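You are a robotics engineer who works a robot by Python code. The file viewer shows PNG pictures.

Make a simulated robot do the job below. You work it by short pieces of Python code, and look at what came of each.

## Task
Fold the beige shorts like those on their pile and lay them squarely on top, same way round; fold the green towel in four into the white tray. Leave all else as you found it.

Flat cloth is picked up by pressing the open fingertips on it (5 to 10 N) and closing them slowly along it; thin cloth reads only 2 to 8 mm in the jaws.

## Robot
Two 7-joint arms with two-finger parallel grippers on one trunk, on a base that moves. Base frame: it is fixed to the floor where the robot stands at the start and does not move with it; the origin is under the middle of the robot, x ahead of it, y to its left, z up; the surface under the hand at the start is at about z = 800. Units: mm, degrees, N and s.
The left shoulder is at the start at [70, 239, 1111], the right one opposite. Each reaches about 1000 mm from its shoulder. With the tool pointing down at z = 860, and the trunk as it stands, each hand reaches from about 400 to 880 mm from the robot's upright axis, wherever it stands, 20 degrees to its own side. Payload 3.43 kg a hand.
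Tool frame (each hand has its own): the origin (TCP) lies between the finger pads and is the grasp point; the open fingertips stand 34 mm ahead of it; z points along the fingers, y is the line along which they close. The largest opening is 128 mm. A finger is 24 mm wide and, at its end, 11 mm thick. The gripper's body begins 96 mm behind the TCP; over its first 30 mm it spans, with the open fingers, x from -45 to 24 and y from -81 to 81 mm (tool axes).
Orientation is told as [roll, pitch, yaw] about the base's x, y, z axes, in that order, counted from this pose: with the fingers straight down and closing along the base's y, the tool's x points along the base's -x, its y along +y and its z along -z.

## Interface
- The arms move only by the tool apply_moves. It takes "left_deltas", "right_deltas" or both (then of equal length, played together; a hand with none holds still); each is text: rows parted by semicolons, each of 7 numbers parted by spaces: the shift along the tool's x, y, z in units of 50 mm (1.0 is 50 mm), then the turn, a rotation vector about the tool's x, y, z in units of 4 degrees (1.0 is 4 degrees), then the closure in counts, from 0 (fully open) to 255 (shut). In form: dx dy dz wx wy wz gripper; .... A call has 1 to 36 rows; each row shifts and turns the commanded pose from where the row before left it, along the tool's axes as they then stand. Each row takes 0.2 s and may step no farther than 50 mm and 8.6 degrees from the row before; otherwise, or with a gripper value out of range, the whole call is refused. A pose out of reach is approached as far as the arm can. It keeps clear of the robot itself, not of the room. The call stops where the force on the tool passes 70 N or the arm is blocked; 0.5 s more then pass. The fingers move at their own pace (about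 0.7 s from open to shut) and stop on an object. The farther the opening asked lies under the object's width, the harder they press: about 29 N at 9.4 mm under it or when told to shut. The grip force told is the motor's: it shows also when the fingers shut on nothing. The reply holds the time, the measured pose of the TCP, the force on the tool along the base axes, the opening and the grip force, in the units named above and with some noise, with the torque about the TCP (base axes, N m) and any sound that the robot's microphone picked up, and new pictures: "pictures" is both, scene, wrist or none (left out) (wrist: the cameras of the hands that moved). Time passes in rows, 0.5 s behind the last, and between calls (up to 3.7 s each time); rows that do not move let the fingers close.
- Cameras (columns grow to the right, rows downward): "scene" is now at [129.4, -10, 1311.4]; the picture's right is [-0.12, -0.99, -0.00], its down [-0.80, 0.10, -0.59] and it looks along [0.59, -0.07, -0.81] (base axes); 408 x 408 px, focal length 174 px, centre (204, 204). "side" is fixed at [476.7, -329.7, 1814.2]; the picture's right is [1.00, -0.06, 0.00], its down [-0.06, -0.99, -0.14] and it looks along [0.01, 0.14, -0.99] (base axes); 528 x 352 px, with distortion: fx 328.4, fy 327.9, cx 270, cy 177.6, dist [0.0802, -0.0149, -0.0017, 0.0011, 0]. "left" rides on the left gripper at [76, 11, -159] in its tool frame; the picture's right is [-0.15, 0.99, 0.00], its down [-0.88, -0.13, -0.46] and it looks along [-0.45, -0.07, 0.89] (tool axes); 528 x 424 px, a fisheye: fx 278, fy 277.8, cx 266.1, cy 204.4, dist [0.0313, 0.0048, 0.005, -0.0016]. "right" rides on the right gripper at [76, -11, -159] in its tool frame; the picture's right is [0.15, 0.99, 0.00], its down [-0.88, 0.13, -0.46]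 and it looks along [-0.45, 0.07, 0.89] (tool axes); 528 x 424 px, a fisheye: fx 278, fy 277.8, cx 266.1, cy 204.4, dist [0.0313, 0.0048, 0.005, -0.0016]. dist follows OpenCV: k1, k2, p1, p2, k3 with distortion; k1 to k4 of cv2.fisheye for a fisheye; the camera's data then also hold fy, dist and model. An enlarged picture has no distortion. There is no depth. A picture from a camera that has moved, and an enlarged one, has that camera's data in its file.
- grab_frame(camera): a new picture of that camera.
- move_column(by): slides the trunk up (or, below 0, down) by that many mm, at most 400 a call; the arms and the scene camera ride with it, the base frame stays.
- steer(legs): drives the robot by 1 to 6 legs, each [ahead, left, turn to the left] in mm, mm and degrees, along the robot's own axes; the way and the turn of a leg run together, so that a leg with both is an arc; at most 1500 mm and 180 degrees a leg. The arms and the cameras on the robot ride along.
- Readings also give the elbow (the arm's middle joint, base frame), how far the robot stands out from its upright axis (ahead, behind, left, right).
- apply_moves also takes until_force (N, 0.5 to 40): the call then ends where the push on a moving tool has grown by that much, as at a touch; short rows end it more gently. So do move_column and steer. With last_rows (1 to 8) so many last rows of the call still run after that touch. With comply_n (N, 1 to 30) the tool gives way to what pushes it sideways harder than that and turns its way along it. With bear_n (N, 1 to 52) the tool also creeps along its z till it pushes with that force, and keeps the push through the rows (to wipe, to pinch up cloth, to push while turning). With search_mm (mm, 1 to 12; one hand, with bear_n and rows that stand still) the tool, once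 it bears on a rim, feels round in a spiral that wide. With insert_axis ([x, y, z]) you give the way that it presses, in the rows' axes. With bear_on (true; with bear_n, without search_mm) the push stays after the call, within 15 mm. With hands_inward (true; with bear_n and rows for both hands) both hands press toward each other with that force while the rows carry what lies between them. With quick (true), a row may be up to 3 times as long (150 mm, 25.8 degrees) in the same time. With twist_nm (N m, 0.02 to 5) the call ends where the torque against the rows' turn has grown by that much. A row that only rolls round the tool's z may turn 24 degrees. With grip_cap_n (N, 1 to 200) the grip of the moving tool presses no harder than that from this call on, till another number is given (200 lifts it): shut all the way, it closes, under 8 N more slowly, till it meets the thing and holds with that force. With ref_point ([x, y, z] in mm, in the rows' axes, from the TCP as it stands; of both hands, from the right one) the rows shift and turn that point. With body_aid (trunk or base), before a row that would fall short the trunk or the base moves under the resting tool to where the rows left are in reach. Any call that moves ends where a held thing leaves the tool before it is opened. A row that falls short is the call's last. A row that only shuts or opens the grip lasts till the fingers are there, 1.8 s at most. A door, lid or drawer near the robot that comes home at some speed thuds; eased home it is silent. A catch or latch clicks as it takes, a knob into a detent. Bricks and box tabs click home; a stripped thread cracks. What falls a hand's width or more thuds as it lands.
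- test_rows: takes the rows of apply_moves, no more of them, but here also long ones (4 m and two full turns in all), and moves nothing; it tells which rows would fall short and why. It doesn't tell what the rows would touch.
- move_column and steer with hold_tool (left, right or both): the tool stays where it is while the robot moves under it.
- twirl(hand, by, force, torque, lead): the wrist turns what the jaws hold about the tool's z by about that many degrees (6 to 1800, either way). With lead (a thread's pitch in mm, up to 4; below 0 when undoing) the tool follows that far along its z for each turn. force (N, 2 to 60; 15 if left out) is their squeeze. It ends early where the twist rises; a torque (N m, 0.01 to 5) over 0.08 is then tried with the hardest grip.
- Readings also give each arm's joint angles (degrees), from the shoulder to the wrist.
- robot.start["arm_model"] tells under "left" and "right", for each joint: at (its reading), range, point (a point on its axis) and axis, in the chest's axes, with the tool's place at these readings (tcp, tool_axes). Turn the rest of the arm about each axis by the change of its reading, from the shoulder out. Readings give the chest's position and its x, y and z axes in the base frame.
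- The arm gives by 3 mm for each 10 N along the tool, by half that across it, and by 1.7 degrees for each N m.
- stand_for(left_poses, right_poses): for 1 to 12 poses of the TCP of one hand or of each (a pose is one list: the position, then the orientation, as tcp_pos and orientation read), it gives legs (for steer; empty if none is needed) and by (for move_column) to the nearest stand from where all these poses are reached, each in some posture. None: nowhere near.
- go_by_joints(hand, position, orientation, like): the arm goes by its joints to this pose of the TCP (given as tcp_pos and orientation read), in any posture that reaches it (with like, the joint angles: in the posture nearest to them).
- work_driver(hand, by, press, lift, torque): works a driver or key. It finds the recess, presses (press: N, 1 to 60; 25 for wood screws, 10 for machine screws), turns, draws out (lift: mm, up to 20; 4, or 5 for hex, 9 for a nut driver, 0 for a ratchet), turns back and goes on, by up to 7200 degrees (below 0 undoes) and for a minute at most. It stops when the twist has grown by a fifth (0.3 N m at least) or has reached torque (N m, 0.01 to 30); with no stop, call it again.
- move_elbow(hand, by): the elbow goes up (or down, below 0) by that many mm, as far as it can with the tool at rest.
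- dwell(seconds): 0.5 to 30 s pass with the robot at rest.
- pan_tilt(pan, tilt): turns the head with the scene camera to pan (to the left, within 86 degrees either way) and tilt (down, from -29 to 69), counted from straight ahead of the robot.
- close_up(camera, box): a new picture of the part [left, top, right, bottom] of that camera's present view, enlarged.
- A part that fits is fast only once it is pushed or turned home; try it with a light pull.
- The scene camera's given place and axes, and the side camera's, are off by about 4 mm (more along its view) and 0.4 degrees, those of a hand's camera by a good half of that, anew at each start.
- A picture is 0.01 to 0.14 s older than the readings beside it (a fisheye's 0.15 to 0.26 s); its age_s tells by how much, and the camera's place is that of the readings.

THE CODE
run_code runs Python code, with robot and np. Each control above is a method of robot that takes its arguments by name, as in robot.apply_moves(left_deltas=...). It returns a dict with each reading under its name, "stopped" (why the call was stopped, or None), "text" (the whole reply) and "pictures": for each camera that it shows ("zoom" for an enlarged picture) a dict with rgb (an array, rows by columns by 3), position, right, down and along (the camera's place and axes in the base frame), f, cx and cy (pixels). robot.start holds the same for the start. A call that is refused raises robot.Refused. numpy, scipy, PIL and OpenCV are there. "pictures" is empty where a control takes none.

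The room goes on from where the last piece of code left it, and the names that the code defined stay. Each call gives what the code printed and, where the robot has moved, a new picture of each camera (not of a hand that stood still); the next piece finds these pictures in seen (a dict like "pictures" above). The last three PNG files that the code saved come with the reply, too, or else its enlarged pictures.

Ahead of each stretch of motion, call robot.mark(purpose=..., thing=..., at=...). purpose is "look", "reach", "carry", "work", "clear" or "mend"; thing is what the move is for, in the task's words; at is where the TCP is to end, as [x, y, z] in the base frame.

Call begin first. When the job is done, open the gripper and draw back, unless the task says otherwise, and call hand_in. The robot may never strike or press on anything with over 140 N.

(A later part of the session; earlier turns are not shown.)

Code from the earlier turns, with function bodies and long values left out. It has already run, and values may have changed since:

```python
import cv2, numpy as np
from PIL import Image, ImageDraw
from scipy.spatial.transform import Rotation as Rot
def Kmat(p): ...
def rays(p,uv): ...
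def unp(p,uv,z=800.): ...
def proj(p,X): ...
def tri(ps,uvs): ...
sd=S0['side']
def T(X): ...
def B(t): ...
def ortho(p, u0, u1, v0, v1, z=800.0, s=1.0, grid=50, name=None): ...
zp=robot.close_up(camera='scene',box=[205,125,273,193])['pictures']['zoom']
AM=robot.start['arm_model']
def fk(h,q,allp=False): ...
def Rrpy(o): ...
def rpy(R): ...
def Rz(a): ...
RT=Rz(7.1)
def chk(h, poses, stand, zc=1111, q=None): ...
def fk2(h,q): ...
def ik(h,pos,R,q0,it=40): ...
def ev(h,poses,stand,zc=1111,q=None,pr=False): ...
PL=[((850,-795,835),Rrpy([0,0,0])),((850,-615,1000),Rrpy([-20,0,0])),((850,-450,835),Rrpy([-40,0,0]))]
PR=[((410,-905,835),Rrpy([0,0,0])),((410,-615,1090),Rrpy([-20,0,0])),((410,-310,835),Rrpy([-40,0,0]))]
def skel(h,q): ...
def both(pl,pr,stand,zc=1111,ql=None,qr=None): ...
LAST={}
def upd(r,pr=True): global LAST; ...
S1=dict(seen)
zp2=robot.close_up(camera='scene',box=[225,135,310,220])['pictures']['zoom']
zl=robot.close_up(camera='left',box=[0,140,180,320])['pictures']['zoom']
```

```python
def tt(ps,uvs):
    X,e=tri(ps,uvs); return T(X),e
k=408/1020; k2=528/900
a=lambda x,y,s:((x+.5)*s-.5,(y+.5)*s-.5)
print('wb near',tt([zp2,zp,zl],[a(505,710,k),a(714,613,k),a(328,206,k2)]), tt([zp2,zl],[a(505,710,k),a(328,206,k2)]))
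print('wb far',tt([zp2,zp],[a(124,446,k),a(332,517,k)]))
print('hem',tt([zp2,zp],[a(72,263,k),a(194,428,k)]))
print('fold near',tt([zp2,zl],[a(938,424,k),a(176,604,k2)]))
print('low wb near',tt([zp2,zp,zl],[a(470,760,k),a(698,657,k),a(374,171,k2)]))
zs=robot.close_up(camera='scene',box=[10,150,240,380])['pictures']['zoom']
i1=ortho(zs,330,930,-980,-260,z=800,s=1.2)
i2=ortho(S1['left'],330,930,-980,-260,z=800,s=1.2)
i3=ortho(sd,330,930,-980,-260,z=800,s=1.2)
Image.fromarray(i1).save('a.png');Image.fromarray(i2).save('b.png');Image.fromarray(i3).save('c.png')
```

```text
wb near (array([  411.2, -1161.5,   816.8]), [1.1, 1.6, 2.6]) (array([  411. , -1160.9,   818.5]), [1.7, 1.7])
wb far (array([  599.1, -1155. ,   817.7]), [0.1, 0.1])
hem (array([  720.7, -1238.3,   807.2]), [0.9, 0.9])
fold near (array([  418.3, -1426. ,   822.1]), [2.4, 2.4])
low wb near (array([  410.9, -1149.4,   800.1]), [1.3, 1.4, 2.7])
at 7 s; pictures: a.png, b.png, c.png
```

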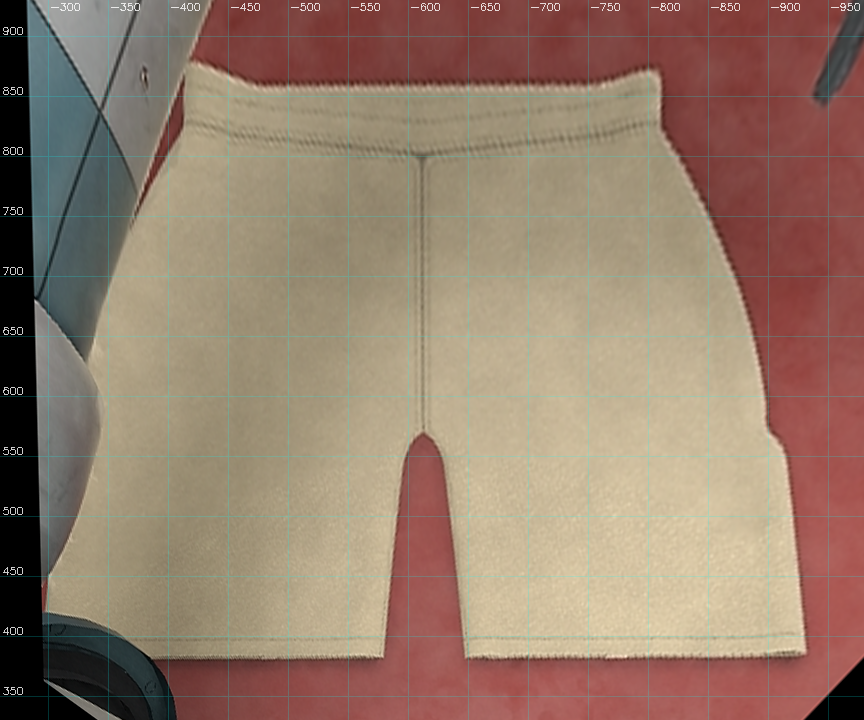

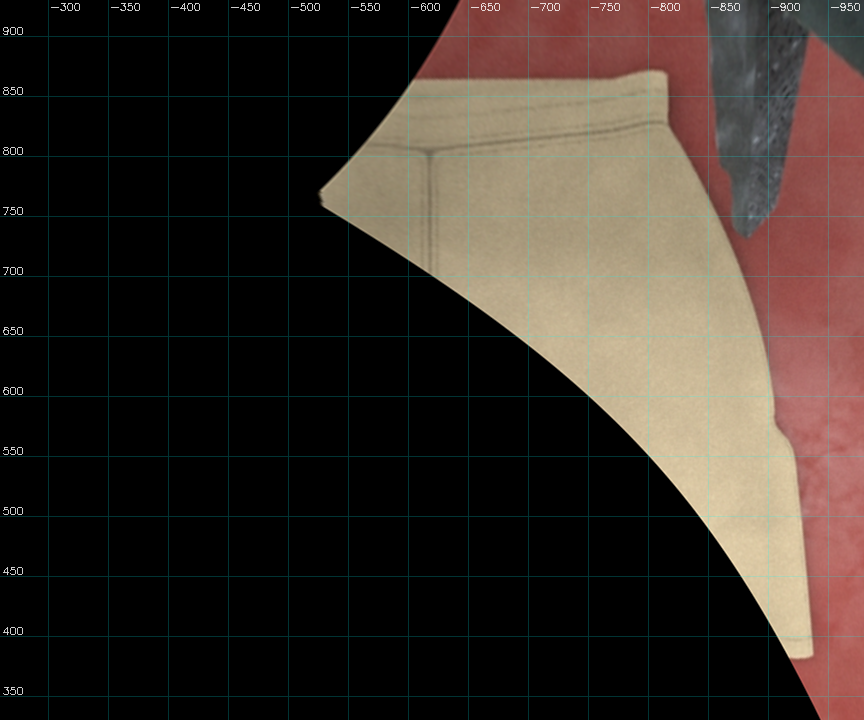

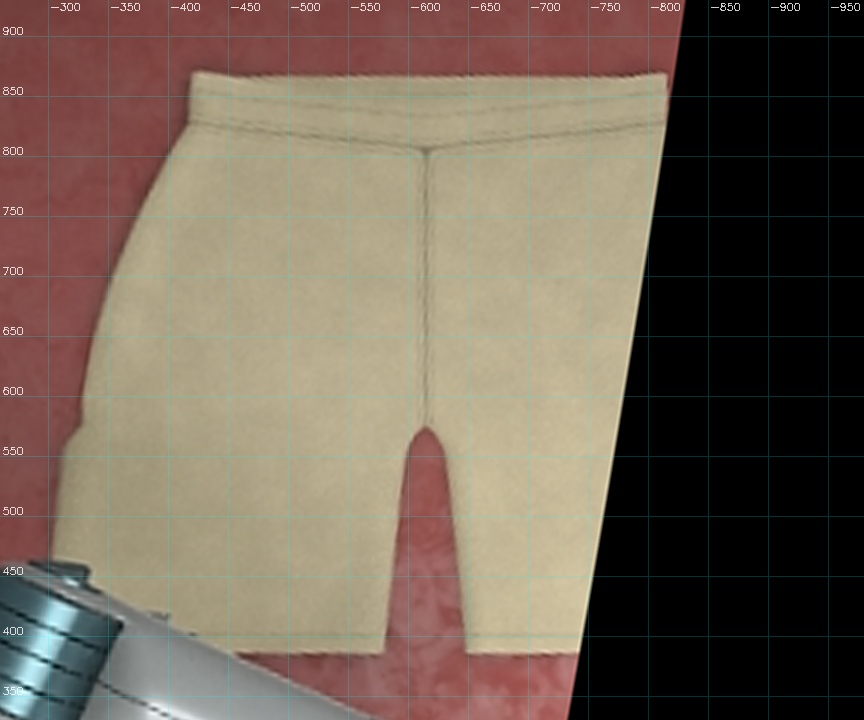

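```python
from scipy.spatial.transform import Slerp
def cur(h,r=None):
    r=r or LAST
    return T(r[h+'_tcp_pos']), RT.T@Rrpy(r[h+'_orientation'])
def cnt(gap): return int(round(np.clip(255*(1-gap/128.),0,255)))
GR={'left':0,'right':0}
def mkrows(start,poses,grips):
    p,R=start; out=[]
    for (p2,R2),g in zip(poses,grips):
        d=R.T@(np.array(p2,float)-p)/50; w=np.degrees(Rot.from_matrix(R.T@R2).as_rotvec())/4
        out.append(' '.join('%.4f'%x for x in np.r_[d,w])+' %d'%g); p,R=np.array(p2,float),R2
    return '; '.join(out)
def tipP(tip,R): return (np.array(tip,float)-34*R[:,2],R)
def O(r=0,p=0,y=0): return Rrpy([r,p,y])
def feas(h,poses,stand,zc,q=None):
    return ev(h,poses,stand,zc,q)
vc=-616
def foldposes(rho_ap,rho_end):
    Ls=[tipP((845,vc-132,800),O()),tipP((845,vc,920),O(-rho_ap)),tipP((845,vc+127,810),O(-rho_end))]
    Rs=[tipP((405,vc-251,800),O()),tipP((405,vc,1035),O(-rho_ap)),tipP((405,vc+246,810),O(-rho_end))]
    return Ls,Rs
Ls,Rs=foldposes(20,30)
res=[]
for zc in (1111,1250):
  for hd in (-55,-45,-35,-25):
    for u0 in (40,110):
        w=[]
        for k in range(3):
            ok=[]
            for v0 in range(-600,51,50):
                b=both(Ls[k],Rs[k],(u0,v0,hd),zc)
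                if b[0]<2 and b[2]<2 and b[3]>=3 and b[4]>130: ok.append(v0)
            w.append((min(ok),max(ok)) if ok else None)
        print(zc,hd,u0,w)
```

```text
1111 -55 40 [(-600, -350), (-450, -100), (-100, 50)]
1111 -55 110 [(-600, -300), (-500, -50), (-100, 50)]
1111 -45 40 [(-600, -400), (-500, -200), (-150, 0)]
1111 -45 110 [(-600, -350), (-550, -100), (-150, 50)]
1111 -35 40 [(-600, -450), (-550, -250), (-200, -100)]
1111 -35 110 [(-600, -400), (-600, -150), (-200, 0)]
1111 -25 40 [(-600, -550), (-600, -300), (-300, -150)]
1111 -25 110 [(-600, -450), (-600, -250), (-250, -50)]
1250 -55 40 [(-600, -350), (-400, -100), (-100, 0)]
1250 -55 110 [(-600, -350), (-400, -50), (-100, 50)]
1250 -45 40 [(-600, -450), (-450, -200), (-150, -50)]
1250 -45 110 [(-600, -350), (-450, -100), (-150, 50)]
1250 -35 40 [(-600, -500), (-500, -250), (-200, -100)]
1250 -35 110 [(-600, -400), (-500, -150), (-200, -50)]
1250 -25 40 [(-600, -600), (-600, -300), (-300, -200)]
1250 -25 110 [(-600, -500), (-600, -250), (-250, -100)]
at 7 s; pictures: none, as the robot has not moved
```

```python
from scipy.interpolate import PchipInterpolator
def interp(ways,n,ease=True,ts=None):
    # ways: list of (pos,R); returns n poses after the first
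    P=np.array([w[0] for w in ways],float); Rr=Rot.from_matrix(np.array([w[1] for w in ways]))
    if ts is None:
        d=[max(np.linalg.norm(P[i+1]-P[i]),5.5*np.degrees((Rr[i].inv()*Rr[i+1]).magnitude()),1e-3) for i in range(len(P)-1)]
        ts=np.r_[0,np.cumsum(d)]
    ts=np.array(ts,float)/ts[-1]
    x=np.arange(1,n+1)/n
    if ease: x=0.45*x+0.55*(3*x**2-2*x**3)
    x=np.clip(x,0,1)
    f=PchipInterpolator(ts,P) if len(P)>2 else (lambda x:P[0]+np.outer(x,P[1]-P[0]))
    return list(zip(f(x),Slerp(ts,Rr)(x).as_matrix()))
def maxstep(st,ps):
    a=[st]+ps
    return max(np.linalg.norm(a[i+1][0]-a[i][0]) for i in range(len(ps))),max(np.degrees(Rot.from_matrix(a[i][1].T@a[i+1][1]).magnitude()) for i in range(len(ps)))
def plan(L=None,R=None,gl=None,gr=None,n=None,step=40,astep=7.5,ts=None,ease=True,hold=0):
    W={h:[cur(h)]+list(w) for h,w in (('left',L),('right',R)) if w is not None}
    if n is None:
        for n in range(1,37):
            ms=[maxstep(w[0],interp(w,n,ease,ts)) for w in W.values()]
            if all(m[0]<=step and m[1]<=astep for m in ms): break
    kw={};G={}
    for h,w in W.items():
        g=gl if h=='left' else gr
        ps=interp(w,n,ease,ts); ps=ps+[ps[-1]]*hold; N=len(ps)
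        if g is None: gs=[GR[h]]*N
        elif callable(g): gs=[g((i+1)/n) for i in range(N)]
        elif np.isscalar(g): gs=[g]*N
        else: gs=list(g)+[g[-1]]*(N-len(g))
        kw[h+'_deltas']=mkrows(w[0],ps,gs); G[h]=gs[-1]
    return kw,G
def test(*a,**k):
    kw,G=plan(*a,**k); r=robot.test_rows(**kw); print(len(list(kw.values())[0].split(';')),'rows:',r['text']); return r
def go(*a,opt={},pr=True,**k):
    kw,G=plan(*a,**k); r=robot.apply_moves(**kw,**opt); GR.update(G); return upd(r,pr)
Lw=[tipP((820,-790,880),O(0,0,-8)),tipP((845,-776,828),O())]
Rw=[tipP((385,-912,890),O(0,0,-8)),tipP((405,-895,828),O())]
test(Lw,Rw,gl=cnt(55),gr=cnt(55))
```

```text
11 rows: every row is in reach
at 7 s; pictures: scene, side
```

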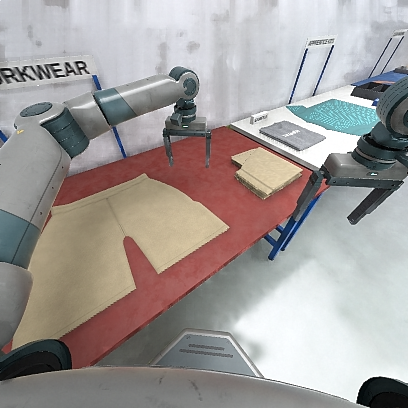

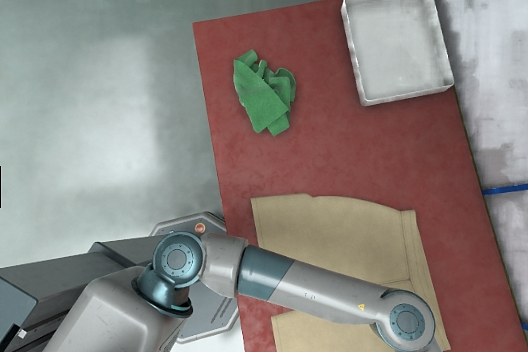

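```python
robot.mark(purpose='reach',thing='beige shorts, right edge',at=B([845,-776,834]).tolist())
r=go(Lw,Rw,gl=cnt(55),gr=cnt(55),hold=2)
def tips(h,r=None,gap=None):
    r=r or LAST; p,R=cur(h,r); g=r[h+'_finger_gap'] if gap is None else gap
    return [np.array([p+R@np.array([x,s*y,34]) for x,y in ((-12,g/2),(12,g/2),(12,g/2+11),(-12,g/2+11))]) for s in (1,-1)]
def orthoT(p,u0,u1,v0,v1,z=800,s=3,hands=(),grid=10,name=None):
    im=ortho(p,u0,u1,v0,v1,z,s,grid)
    for h in hands:
        for q in tips(h):
            cv2.polylines(im,[np.round(np.stack([(v1-q[:,1])*s,(u1-q[:,0])*s],1)).astype(np.int32)],True,(0,0,255),1)
    if name: Image.fromarray(im).save(name)
    return im
fl=robot.grab_frame(camera='left')['pictures']['left'];fr=robot.grab_frame(camera='right')['pictures']['right']
Image.fromarray(np.hstack([orthoT(fl,770,910,-850,-700,hands=['left'],grid=20),orthoT(fr,330,470,-970,-820,hands=['right'],grid=20)])).save('a.png')
```

```text
left T [ 844.6 -774.7  862.9] rpy [0.1 0.1 0.1] F [-0.7, -0.3, 0.5] gap 55.4 gf 0.0 q [88, 37, -87, 61, 87, -91, 65]
right T [ 405.2 -893.1  863.2] rpy [-0.1  0.   0.1] F [-0.3, -0.3, 0.1] gap 55.4 gf 0.1 q [92, 19, -94, 113, -90, 87, -127]
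t 11.1 stand [  36.1 -561.4] -40.8 chest z 1111.3 stopped None
left joints allow a turn about the tool's z of: [230.0, -100.0]
right joints allow a turn about the tool's z of: [300.0, -40.0]
at 11 s; pictures: scene, right, left, side, a.png
```

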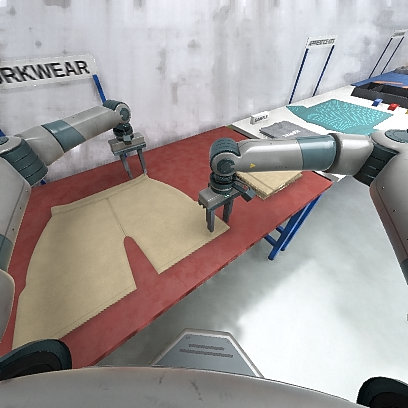

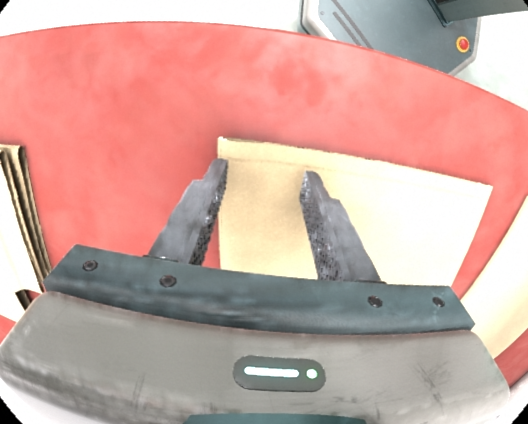

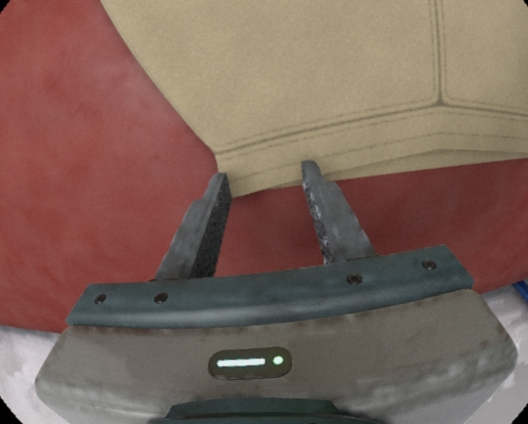

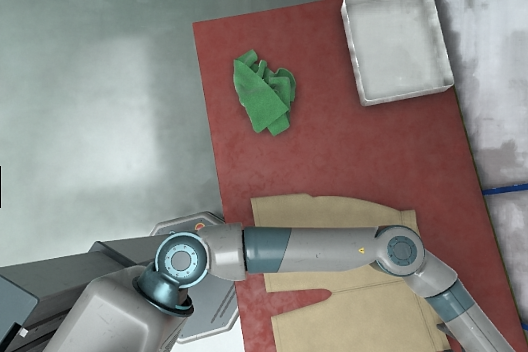

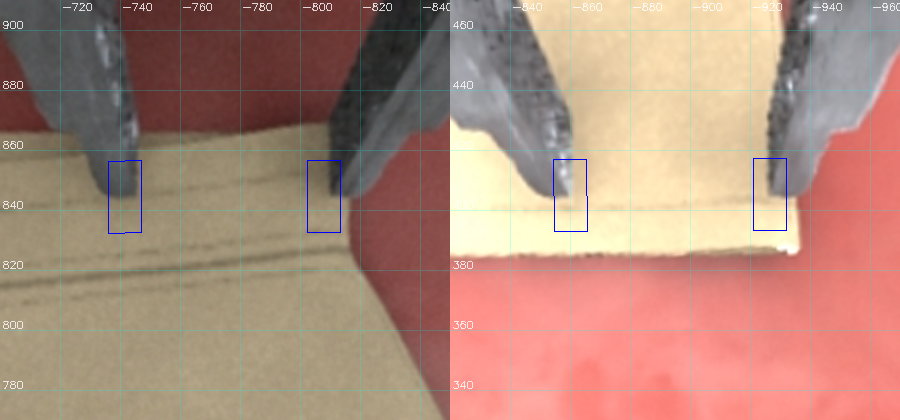

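```python
g=cnt(55)
r=go([tipP((845,-775.5,808),O())],[tipP((405,-894,808),O())],n=2,pr=False)
still=lambda n,g:'; '.join(['0 0 0 0 0 0 %d'%g]*n)
r=upd(robot.apply_moves(left_deltas=still(6,g),right_deltas=still(6,g),bear_n=7))
```

```text
left T [ 844.6 -775.5  837.3] rpy [-0.   0.1  0.1] F [-0.7, 0.5, 6.8] gap 55.4 gf 0.0 q [86, 37, -86, 60, 86, -89, 65]
right T [ 404.  -893.8  836.3] rpy [ 0.1 -0.1  0.1] F [0.2, 0.1, 7.7] gap 55.4 gf 0.1 q [89, 20, -95, 113, -93, 85, -127]
t 13.4 stand [  36.1 -561.4] -40.8 chest z 1111.4 stopped None
left joints allow a turn about the tool's z of: [230.0, -110.0]
right joints allow a turn about the tool's z of: [300.0, -40.0]
at 13 s; pictures: scene, right, left, side
```

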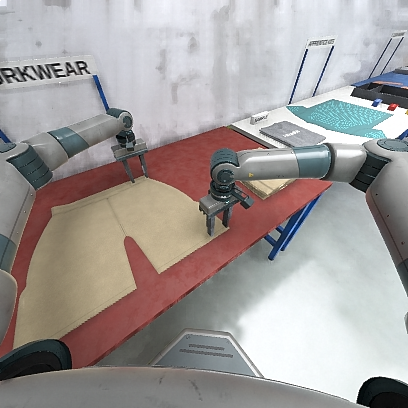

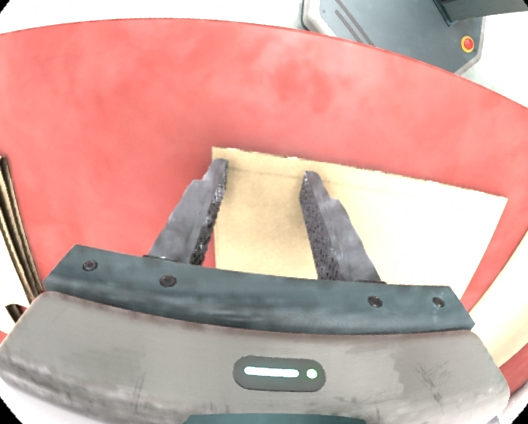

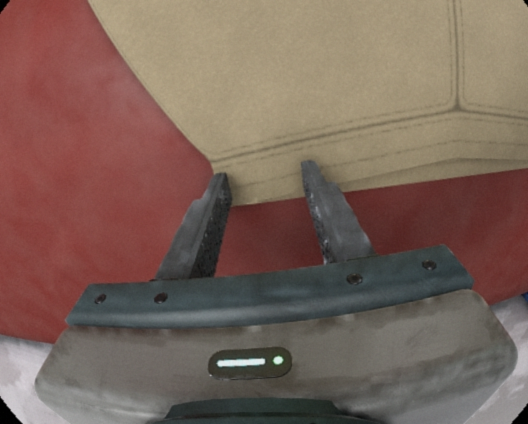

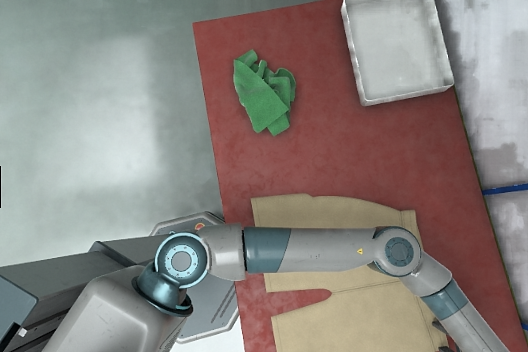

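```python
def pinchrows(g0,shift=0.,n=10,tail=2):
    c0=cnt(g0); rows=[]
    for i in range(n): rows.append('0 %.4f 0 0 0 0 %d'%(shift/n/50,round(c0+(255-c0)*(i+1)/n)))
    return '; '.join(rows+['0 0 0 0 0 0 255']*tail)
robot.mark(purpose='work',thing='beige shorts, pinch the right edge',at=B([845,-752,837]).tolist())
r=upd(robot.apply_moves(left_deltas=pinchrows(55,23),right_deltas=pinchrows(55,23),bear_n=7)); GR.update(left=255,right=255)
a_=robot.close_up(camera='left',box=[180,100,360,280]);b_=robot.close_up(camera='right',box=[180,100,360,280])
```

```text
left T [ 843.8 -754.5  837.5] rpy [-0.3 -0.3  0.1] F [-0.9, -2.6, 7.7] gap 8.2 gf 6.0 q [85, 40, -86, 65, 86, -89, 66]
right T [ 405.1 -871.7  836.5] rpy [ 0.   0.  -0.3] F [1.6, -1.8, 6.7] gap 10.5 gf 27.8 q [89, 17, -95, 114, -93, 86, -124]
t 16.0 stand [  36.1 -561.4] -40.8 chest z 1111.4 stopped None
left joints allow a turn about the tool's z of: [230.0, -110.0]
right joints allow a turn about the tool's z of: [300.0, -40.0]
at 16 s; pictures: scene, right, left, side, 027_zoom.png, 028_zoom.png
```

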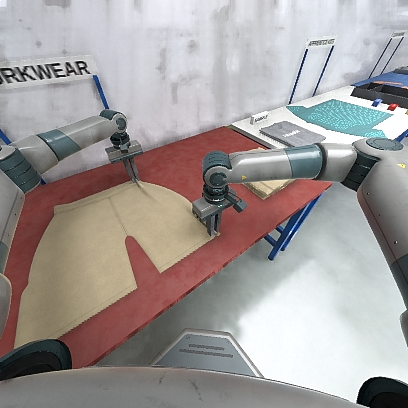

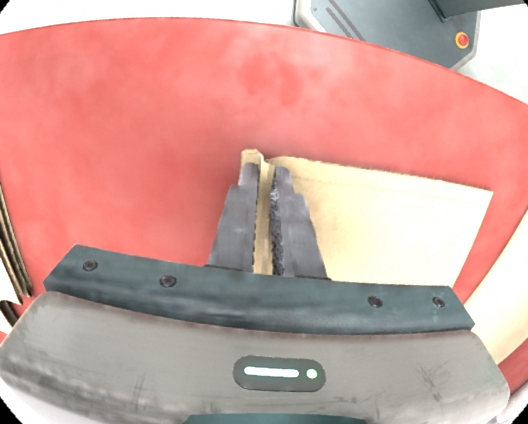

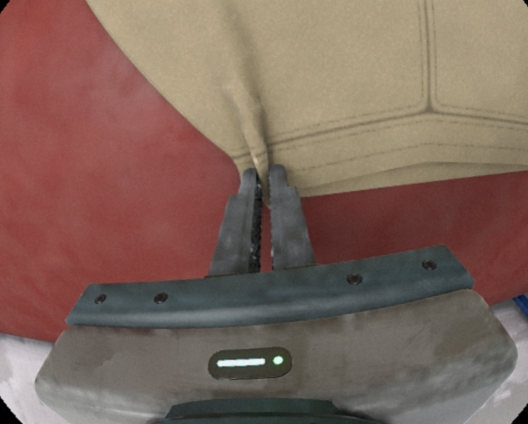

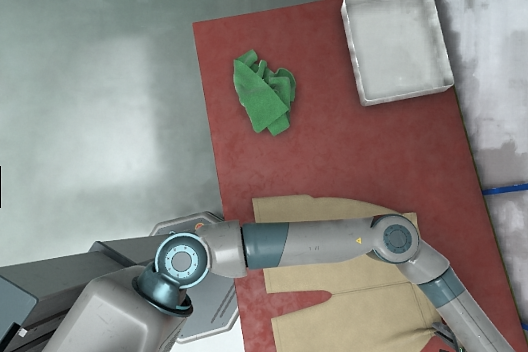

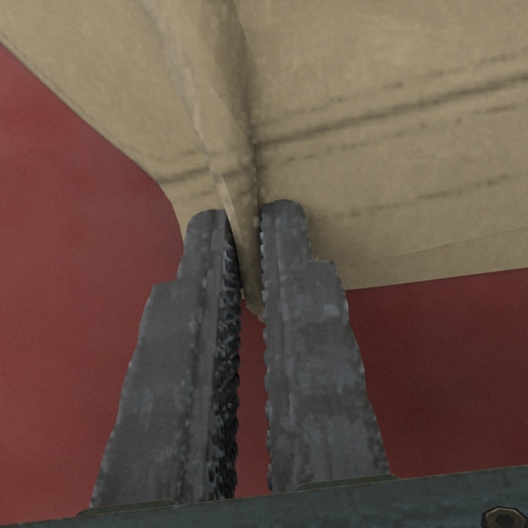

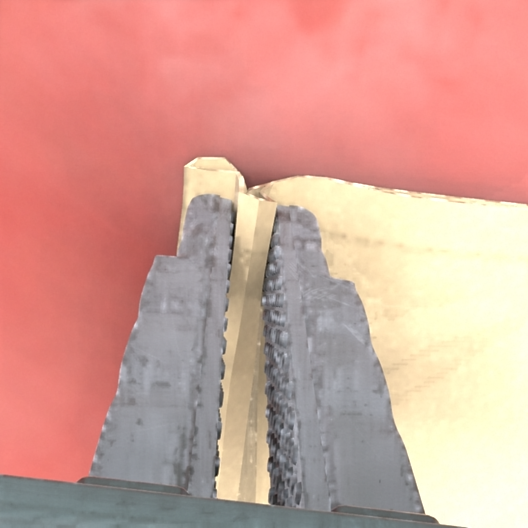

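```python
Lw=[tipP((844,-700,868),O(-8)),tipP((843,-622,922),O(-22))]
Rw=[tipP((408,-785,915),O(-2)),tipP((412,-660,1032),O(-6))]
test(Lw,Rw,step=28)
Le=tipP((845,vc+130,812),O(-30));Re=tipP((406,vc+248,812),O(-30))
ql=LAST['left_joint angles'];qr=LAST['right_joint angles']
print(both(Lw[1],Rw[1],(36,-561,-41),ql=ql,qr=qr))
for st in [(100,-200,-41),(110,-170,-41),(120,-150,-41),(120,-150,-45),(130,-120,-45)]:
    print(st,both(Lw[1],Rw[1],st,ql=ql,qr=qr),both(Le,Re,st,ql=ql,qr=qr))
```

```text
15 rows: every row is in reach
[0, 33, 0, 13, 275]
(100, -200, -41) [0, 36, 0, 21, 438] [0, 52, 0, 3, 187]
(110, -170, -41) [0, 37, 0, 20, 438] [0, 52, 0, 6, 209]
(120, -150, -41) [0, 37, 0, 19, 438] [0, 52, 0, 9, 226]
(120, -150, -45) [0, 37, 0, 17, 438] [0, 53, 0, 6, 215]
(130, -120, -45) [0, 37, 0, 13, 438] [0, 53, 0, 10, 240]
at 16 s; pictures: scene, side
```

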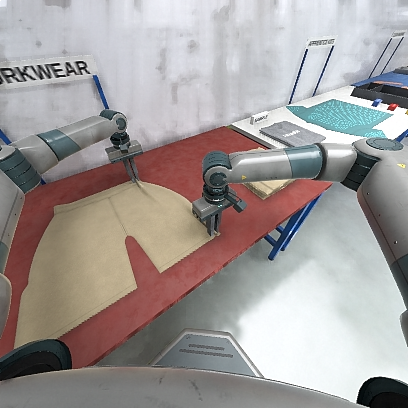

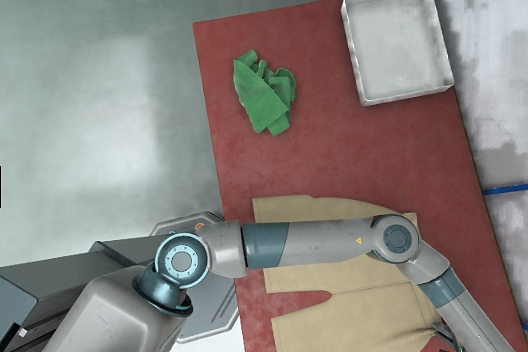

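```python
robot.mark(purpose='work',thing='beige shorts, fold leg on leg',at=B(Lw[1][0]).tolist())
r=go(Lw,Rw,step=28)
```

```text
left T [ 844.2 -607.9  950. ] rpy [-21.5   0.2   0. ] F [-0.4, -0.8, -0.3] gap 7.1 gf 3.8 q [86, 68, -75, 86, 99, -83, 59]
right T [ 410.8 -656.  1062.6] rpy [-5.8  0.   0.5] F [0.5, 0.1, -0.3] gap 10.2 gf 27.4 q [114, -10, -79, 103, -68, 96, -106]
t 19.6 stand [  36.1 -561.4] -40.8 chest z 1112.0 stopped None
left joints allow a turn about the tool's z of: [230.0, -110.0]
right joints allow a turn about the tool's z of: [240.0, -70.0]
at 20 s; pictures: scene, right, left, side
```

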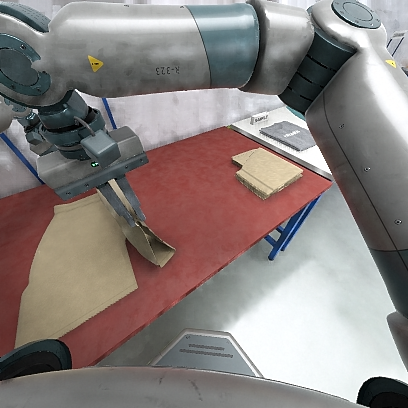

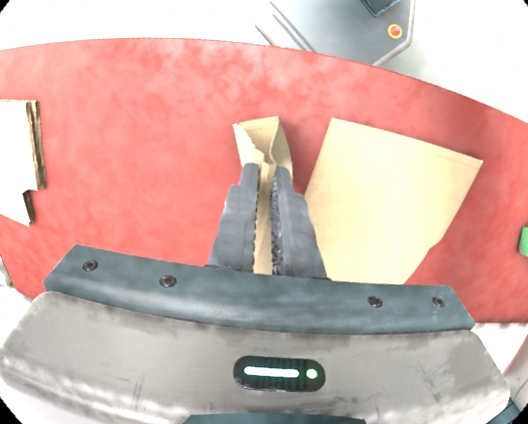

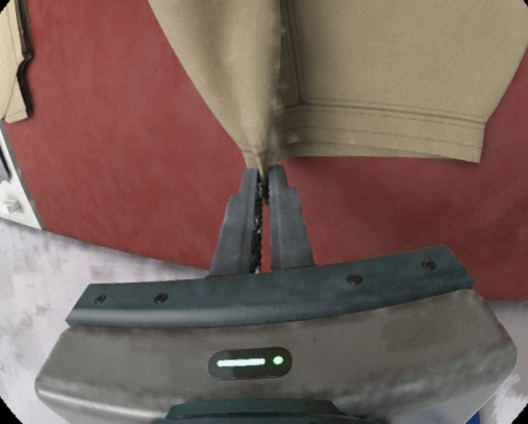

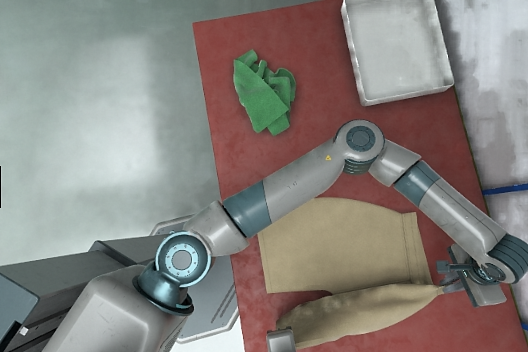

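```python
def stand():
    x,y,hd=LAST['robot x, y, heading']; t=T([x,y,0]); return np.array([t[0],t[1],hd-7.1])
def legto(u,v,hd=None):
    s=stand(); dh=0 if hd is None else hd-s[2]
    d=Rz(-(s[2]+dh/2))@np.array([u-s[0],v-s[1],0])
    if abs(dh)>0.1: d=d/np.sinc(np.radians(dh/2)/np.pi)
    return [round(float(d[0]),1),round(float(d[1]),1),round(float(dh),1)]
lg=legto(112,-150);print(lg)
r=upd(robot.steer(legs=[lg],hold_tool='both'))
```

```text
[-211.3, 361.0, 0.0]
left T [ 839.3 -613.2  950.3] rpy [-22.    0.2  -0.3] F [-0.5, -0.6, 0.1] gap 7.1 gf 3.7 q [91, 16, -78, 46, 89, -78, 70]
right T [ 405.4 -659.3 1062.3] rpy [-5.8  0.   0.2] F [0.5, 0.0, -0.5] gap 10.2 gf 27.3 q [105, 38, -81, 108, -78, 107, -149]
t 30.0 stand [ 109.  -145.5] -40.7 chest z 1111.1 stopped None
at 30 s; pictures: scene, right, left, side
```

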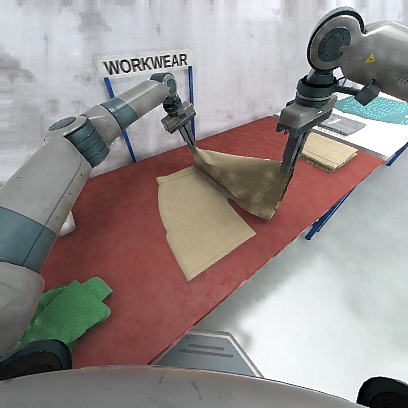

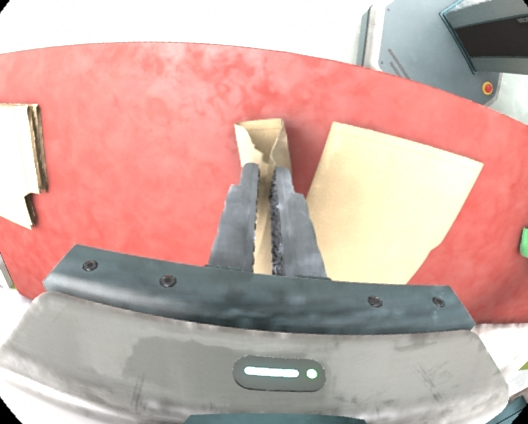

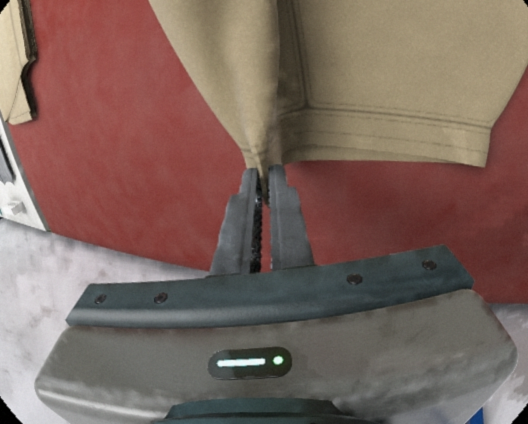

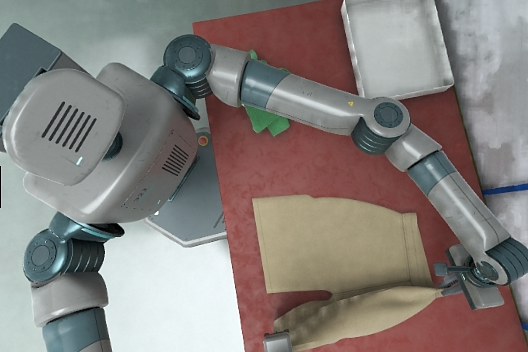

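```python
def zoom(cam,box): return robot.close_up(camera=cam,box=box)['pictures']['zoom']
z1=zoom('side',[240,180,480,352]); z2=zoom('scene',[140,125,310,295])
ortho(z1,330,930,-760,-260,z=803,s=1.6,name='a.png')
Image.fromarray(z2['rgb']).resize((816,816),Image.LANCZOS).save('b.png')
z3=zoom('left',[190,90,350,250]); Image.fromarray(z3['rgb']).save('c.png')
```

```text
at 30 s; pictures: a.png, b.png, c.png
```

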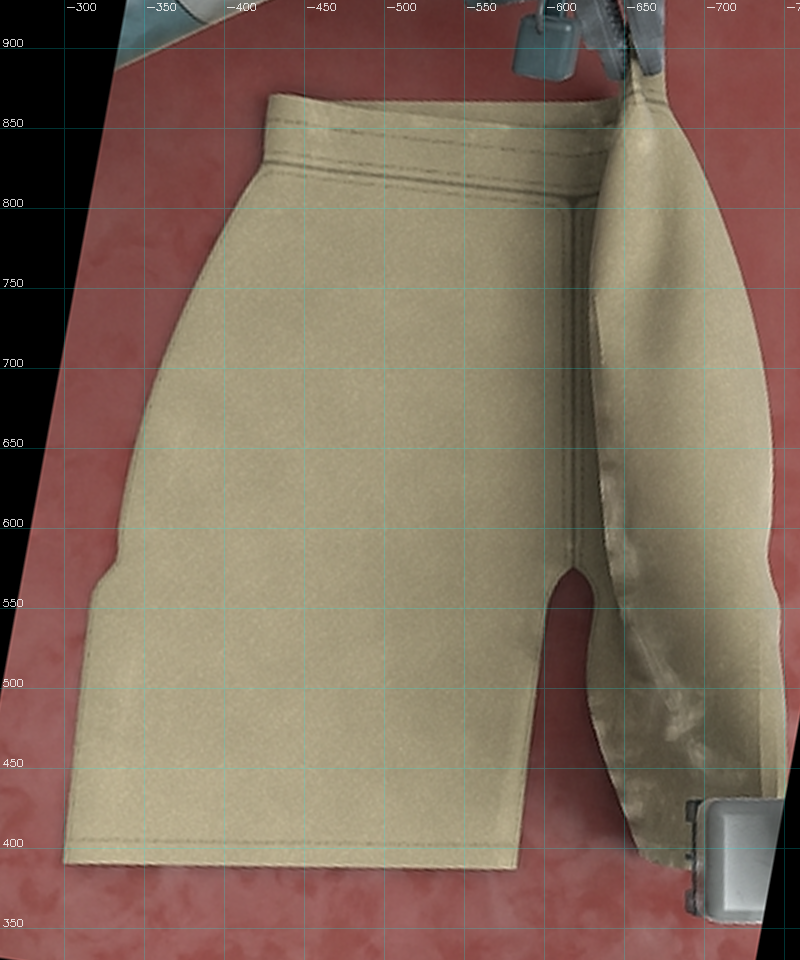

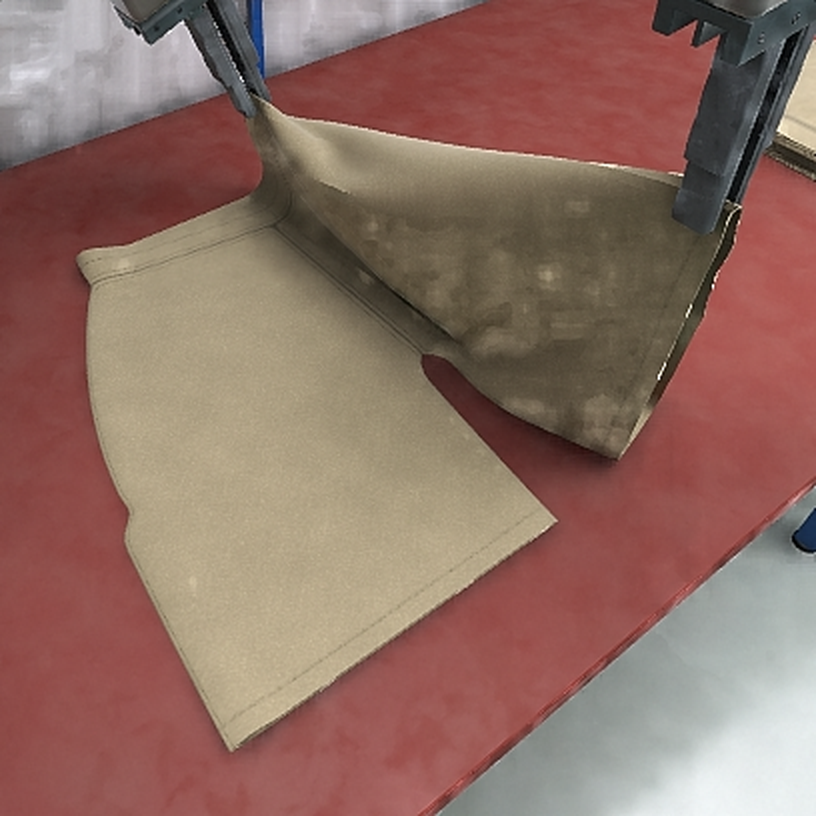

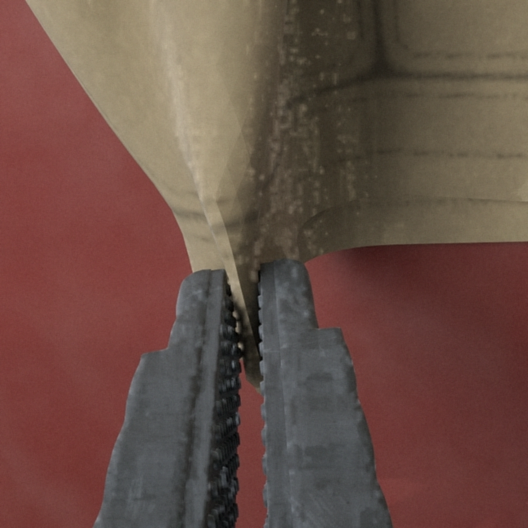

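```python
Lw=[tipP((841,-604,922),O(-24)),tipP((843,-550,876),O(-30)),tipP((845,-496,821),O(-35))]
Rw=[tipP((408,-608,1036),O(-12)),tipP((409,-490,938),O(-22)),tipP((410,-374,821),O(-30))]
ts=[0,0.16,0.58,1]
r=test(Lw,Rw,step=28,ts=ts)
if 'every row' in r['text']:
    robot.mark(purpose='work',thing='beige shorts, fold leg on leg',at=B(Lw[-1][0]).tolist())
    r=go(Lw,Rw,step=28,ts=ts)
    z1=zoom('side',[240,180,480,352]); z2=zoom('scene',[110,135,290,315])
    ortho(z1,330,930,-760,-260,z=806,s=1.6,name='a.png')
    Image.fromarray(z2['rgb']).resize((816,816),Image.LANCZOS).save('b.png')
```

```text
20 rows: every row is in reach
left T [ 845.8 -475.2  848.3] rpy [-35.2   0.1  -0.1] F [-0.6, -1.4, 0.9] gap 7.1 gf 3.3 q [75, 44, -74, 82, 86, -59, 75]
right T [ 410.4 -355.9  850.7] rpy [-30.    0.1  -0. ] F [2.0, -1.1, 1.2] gap 8.5 gf 21.6 q [104, -13, -109, 123, -89, 94, -88]
t 35.2 stand [ 109.  -145.5] -40.7 chest z 1111.7 stopped None
left joints allow a turn about the tool's z of: [240.0, -90.0]
right joints allow a turn about the tool's z of: [260.0, -80.0]
at 36 s; pictures: scene, right, left, side, a.png, b.png
```

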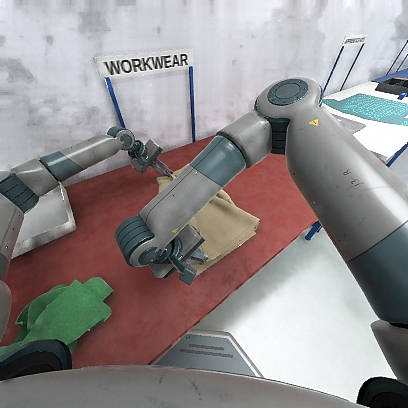

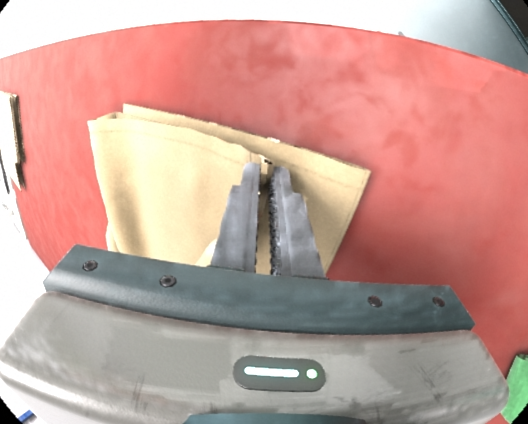

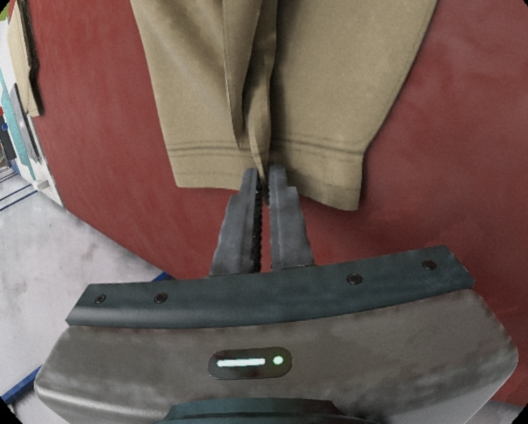

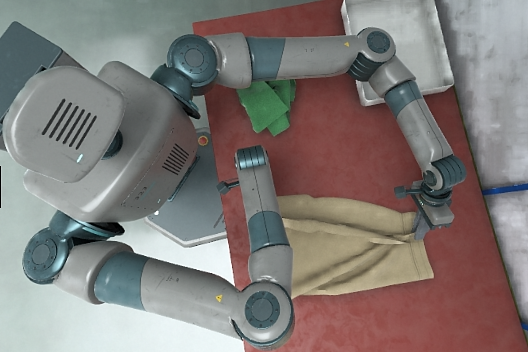

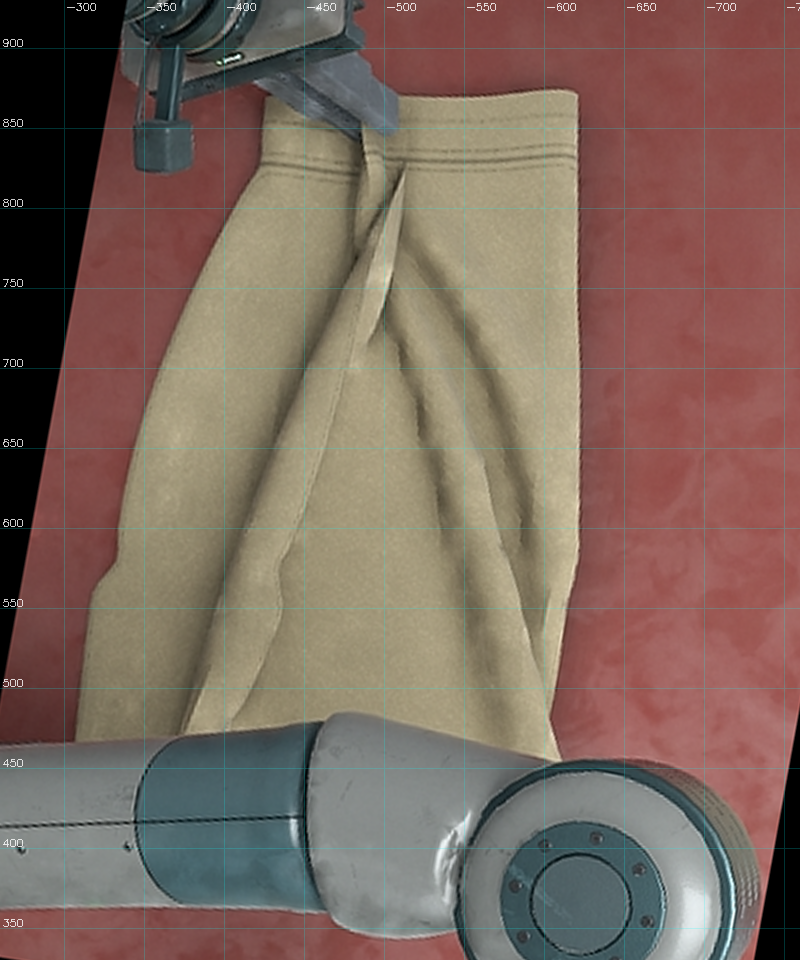

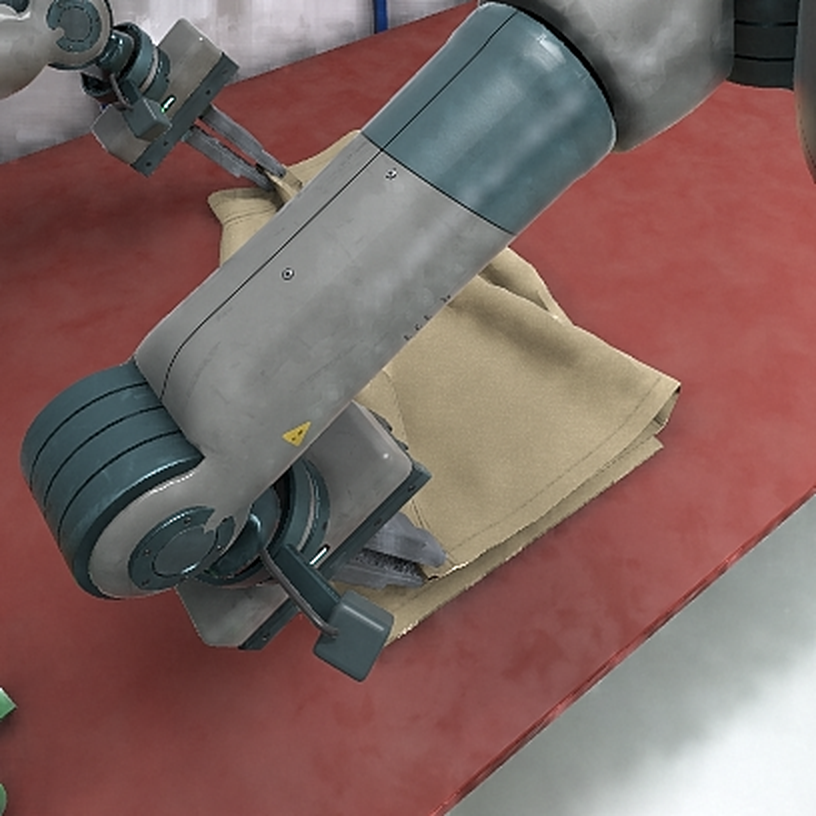

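```python
a_=zoom('left',[150,20,390,260]);b_=zoom('right',[170,90,390,310]);c_=zoom('scene',[180,240,240,300])
```

```text
at 36 s; pictures: 044_zoom.png, 045_zoom.png, 046_zoom.png
```

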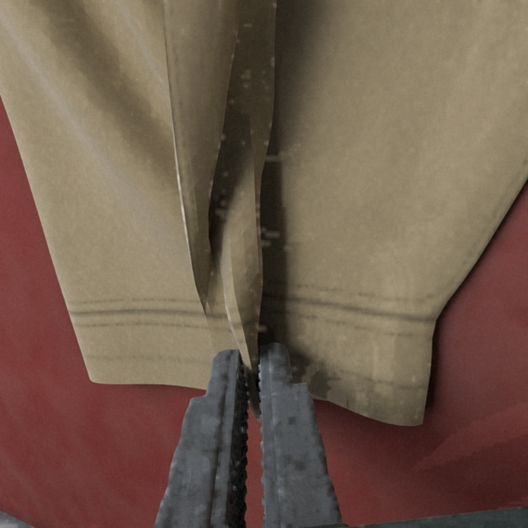

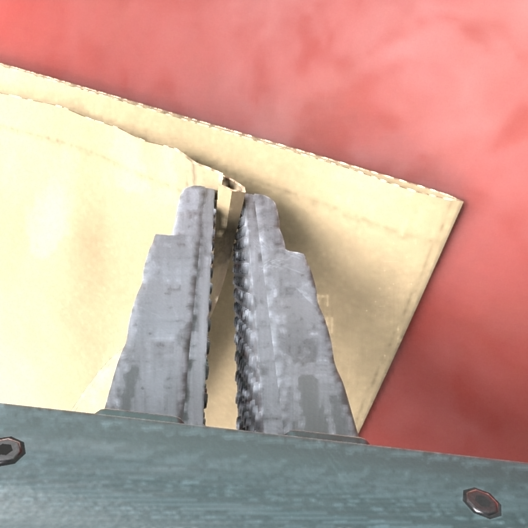

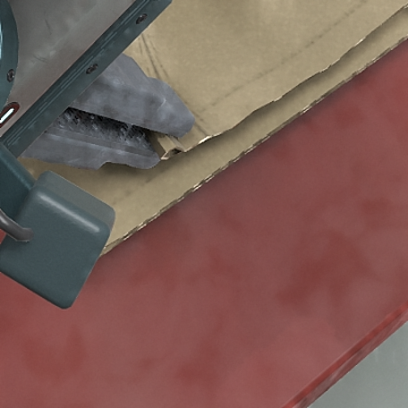

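```python
robot.mark(purpose='work',thing='beige shorts, smooth the side seam out',at=B([845,-410,845]).tolist())
r=go([tipP((844,-492,819),O())],[tipP((404,-362,819),O())],astep=7)
r=upd(robot.apply_moves(left_deltas=still(5,255),right_deltas=still(5,255),bear_n=3))
a_=zoom('left',[150,20,390,260]);b_=zoom('right',[170,90,390,310])
```

```text
left T [ 843.8 -492.9  852.5] rpy [ 0.1  0.  -0.1] F [-2.0, 0.6, 0.8] gap 7.1 gf 3.2 q [86, 23, -85, 55, 85, -91, 73]
right T [ 404.4 -362.9  852.9] rpy [ 0.3 -0.2  0.2] F [1.4, -0.9, 0.5] gap 8.5 gf 22.1 q [97, 9, -100, 129, -91, 79, -101]
t 37.5 stand [ 109.  -145.5] -40.7 chest z 1111.7 stopped None
left joints allow a turn about the tool's z of: [240.0, -100.0]
right joints allow a turn about the tool's z of: [270.0, -70.0]
left T [ 844.3 -492.2  850.1] rpy [ 0.   0.  -0.1] F [-1.9, 0.3, 1.2] gap 7.1 gf 3.7 q [86, 23, -85, 55, 85, -91, 73]
right T [ 404.5 -362.3  849.2] rpy [ 0.2 -0.2  0.2] F [1.1, -0.3, 0.7] gap 8.5 gf 22.1 q [96, 9, -100, 129, -91, 79, -101]
t 38.9 stand [ 109.  -145.5] -40.7 chest z 1111.7 stopped None
left joints allow a turn about the tool's z of: [240.0, -100.0]
right joints allow a turn about the tool's z of: [270.0, -70.0]
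at 39 s; pictures: scene, right, left, side, 049_zoom.png, 050_zoom.png
```

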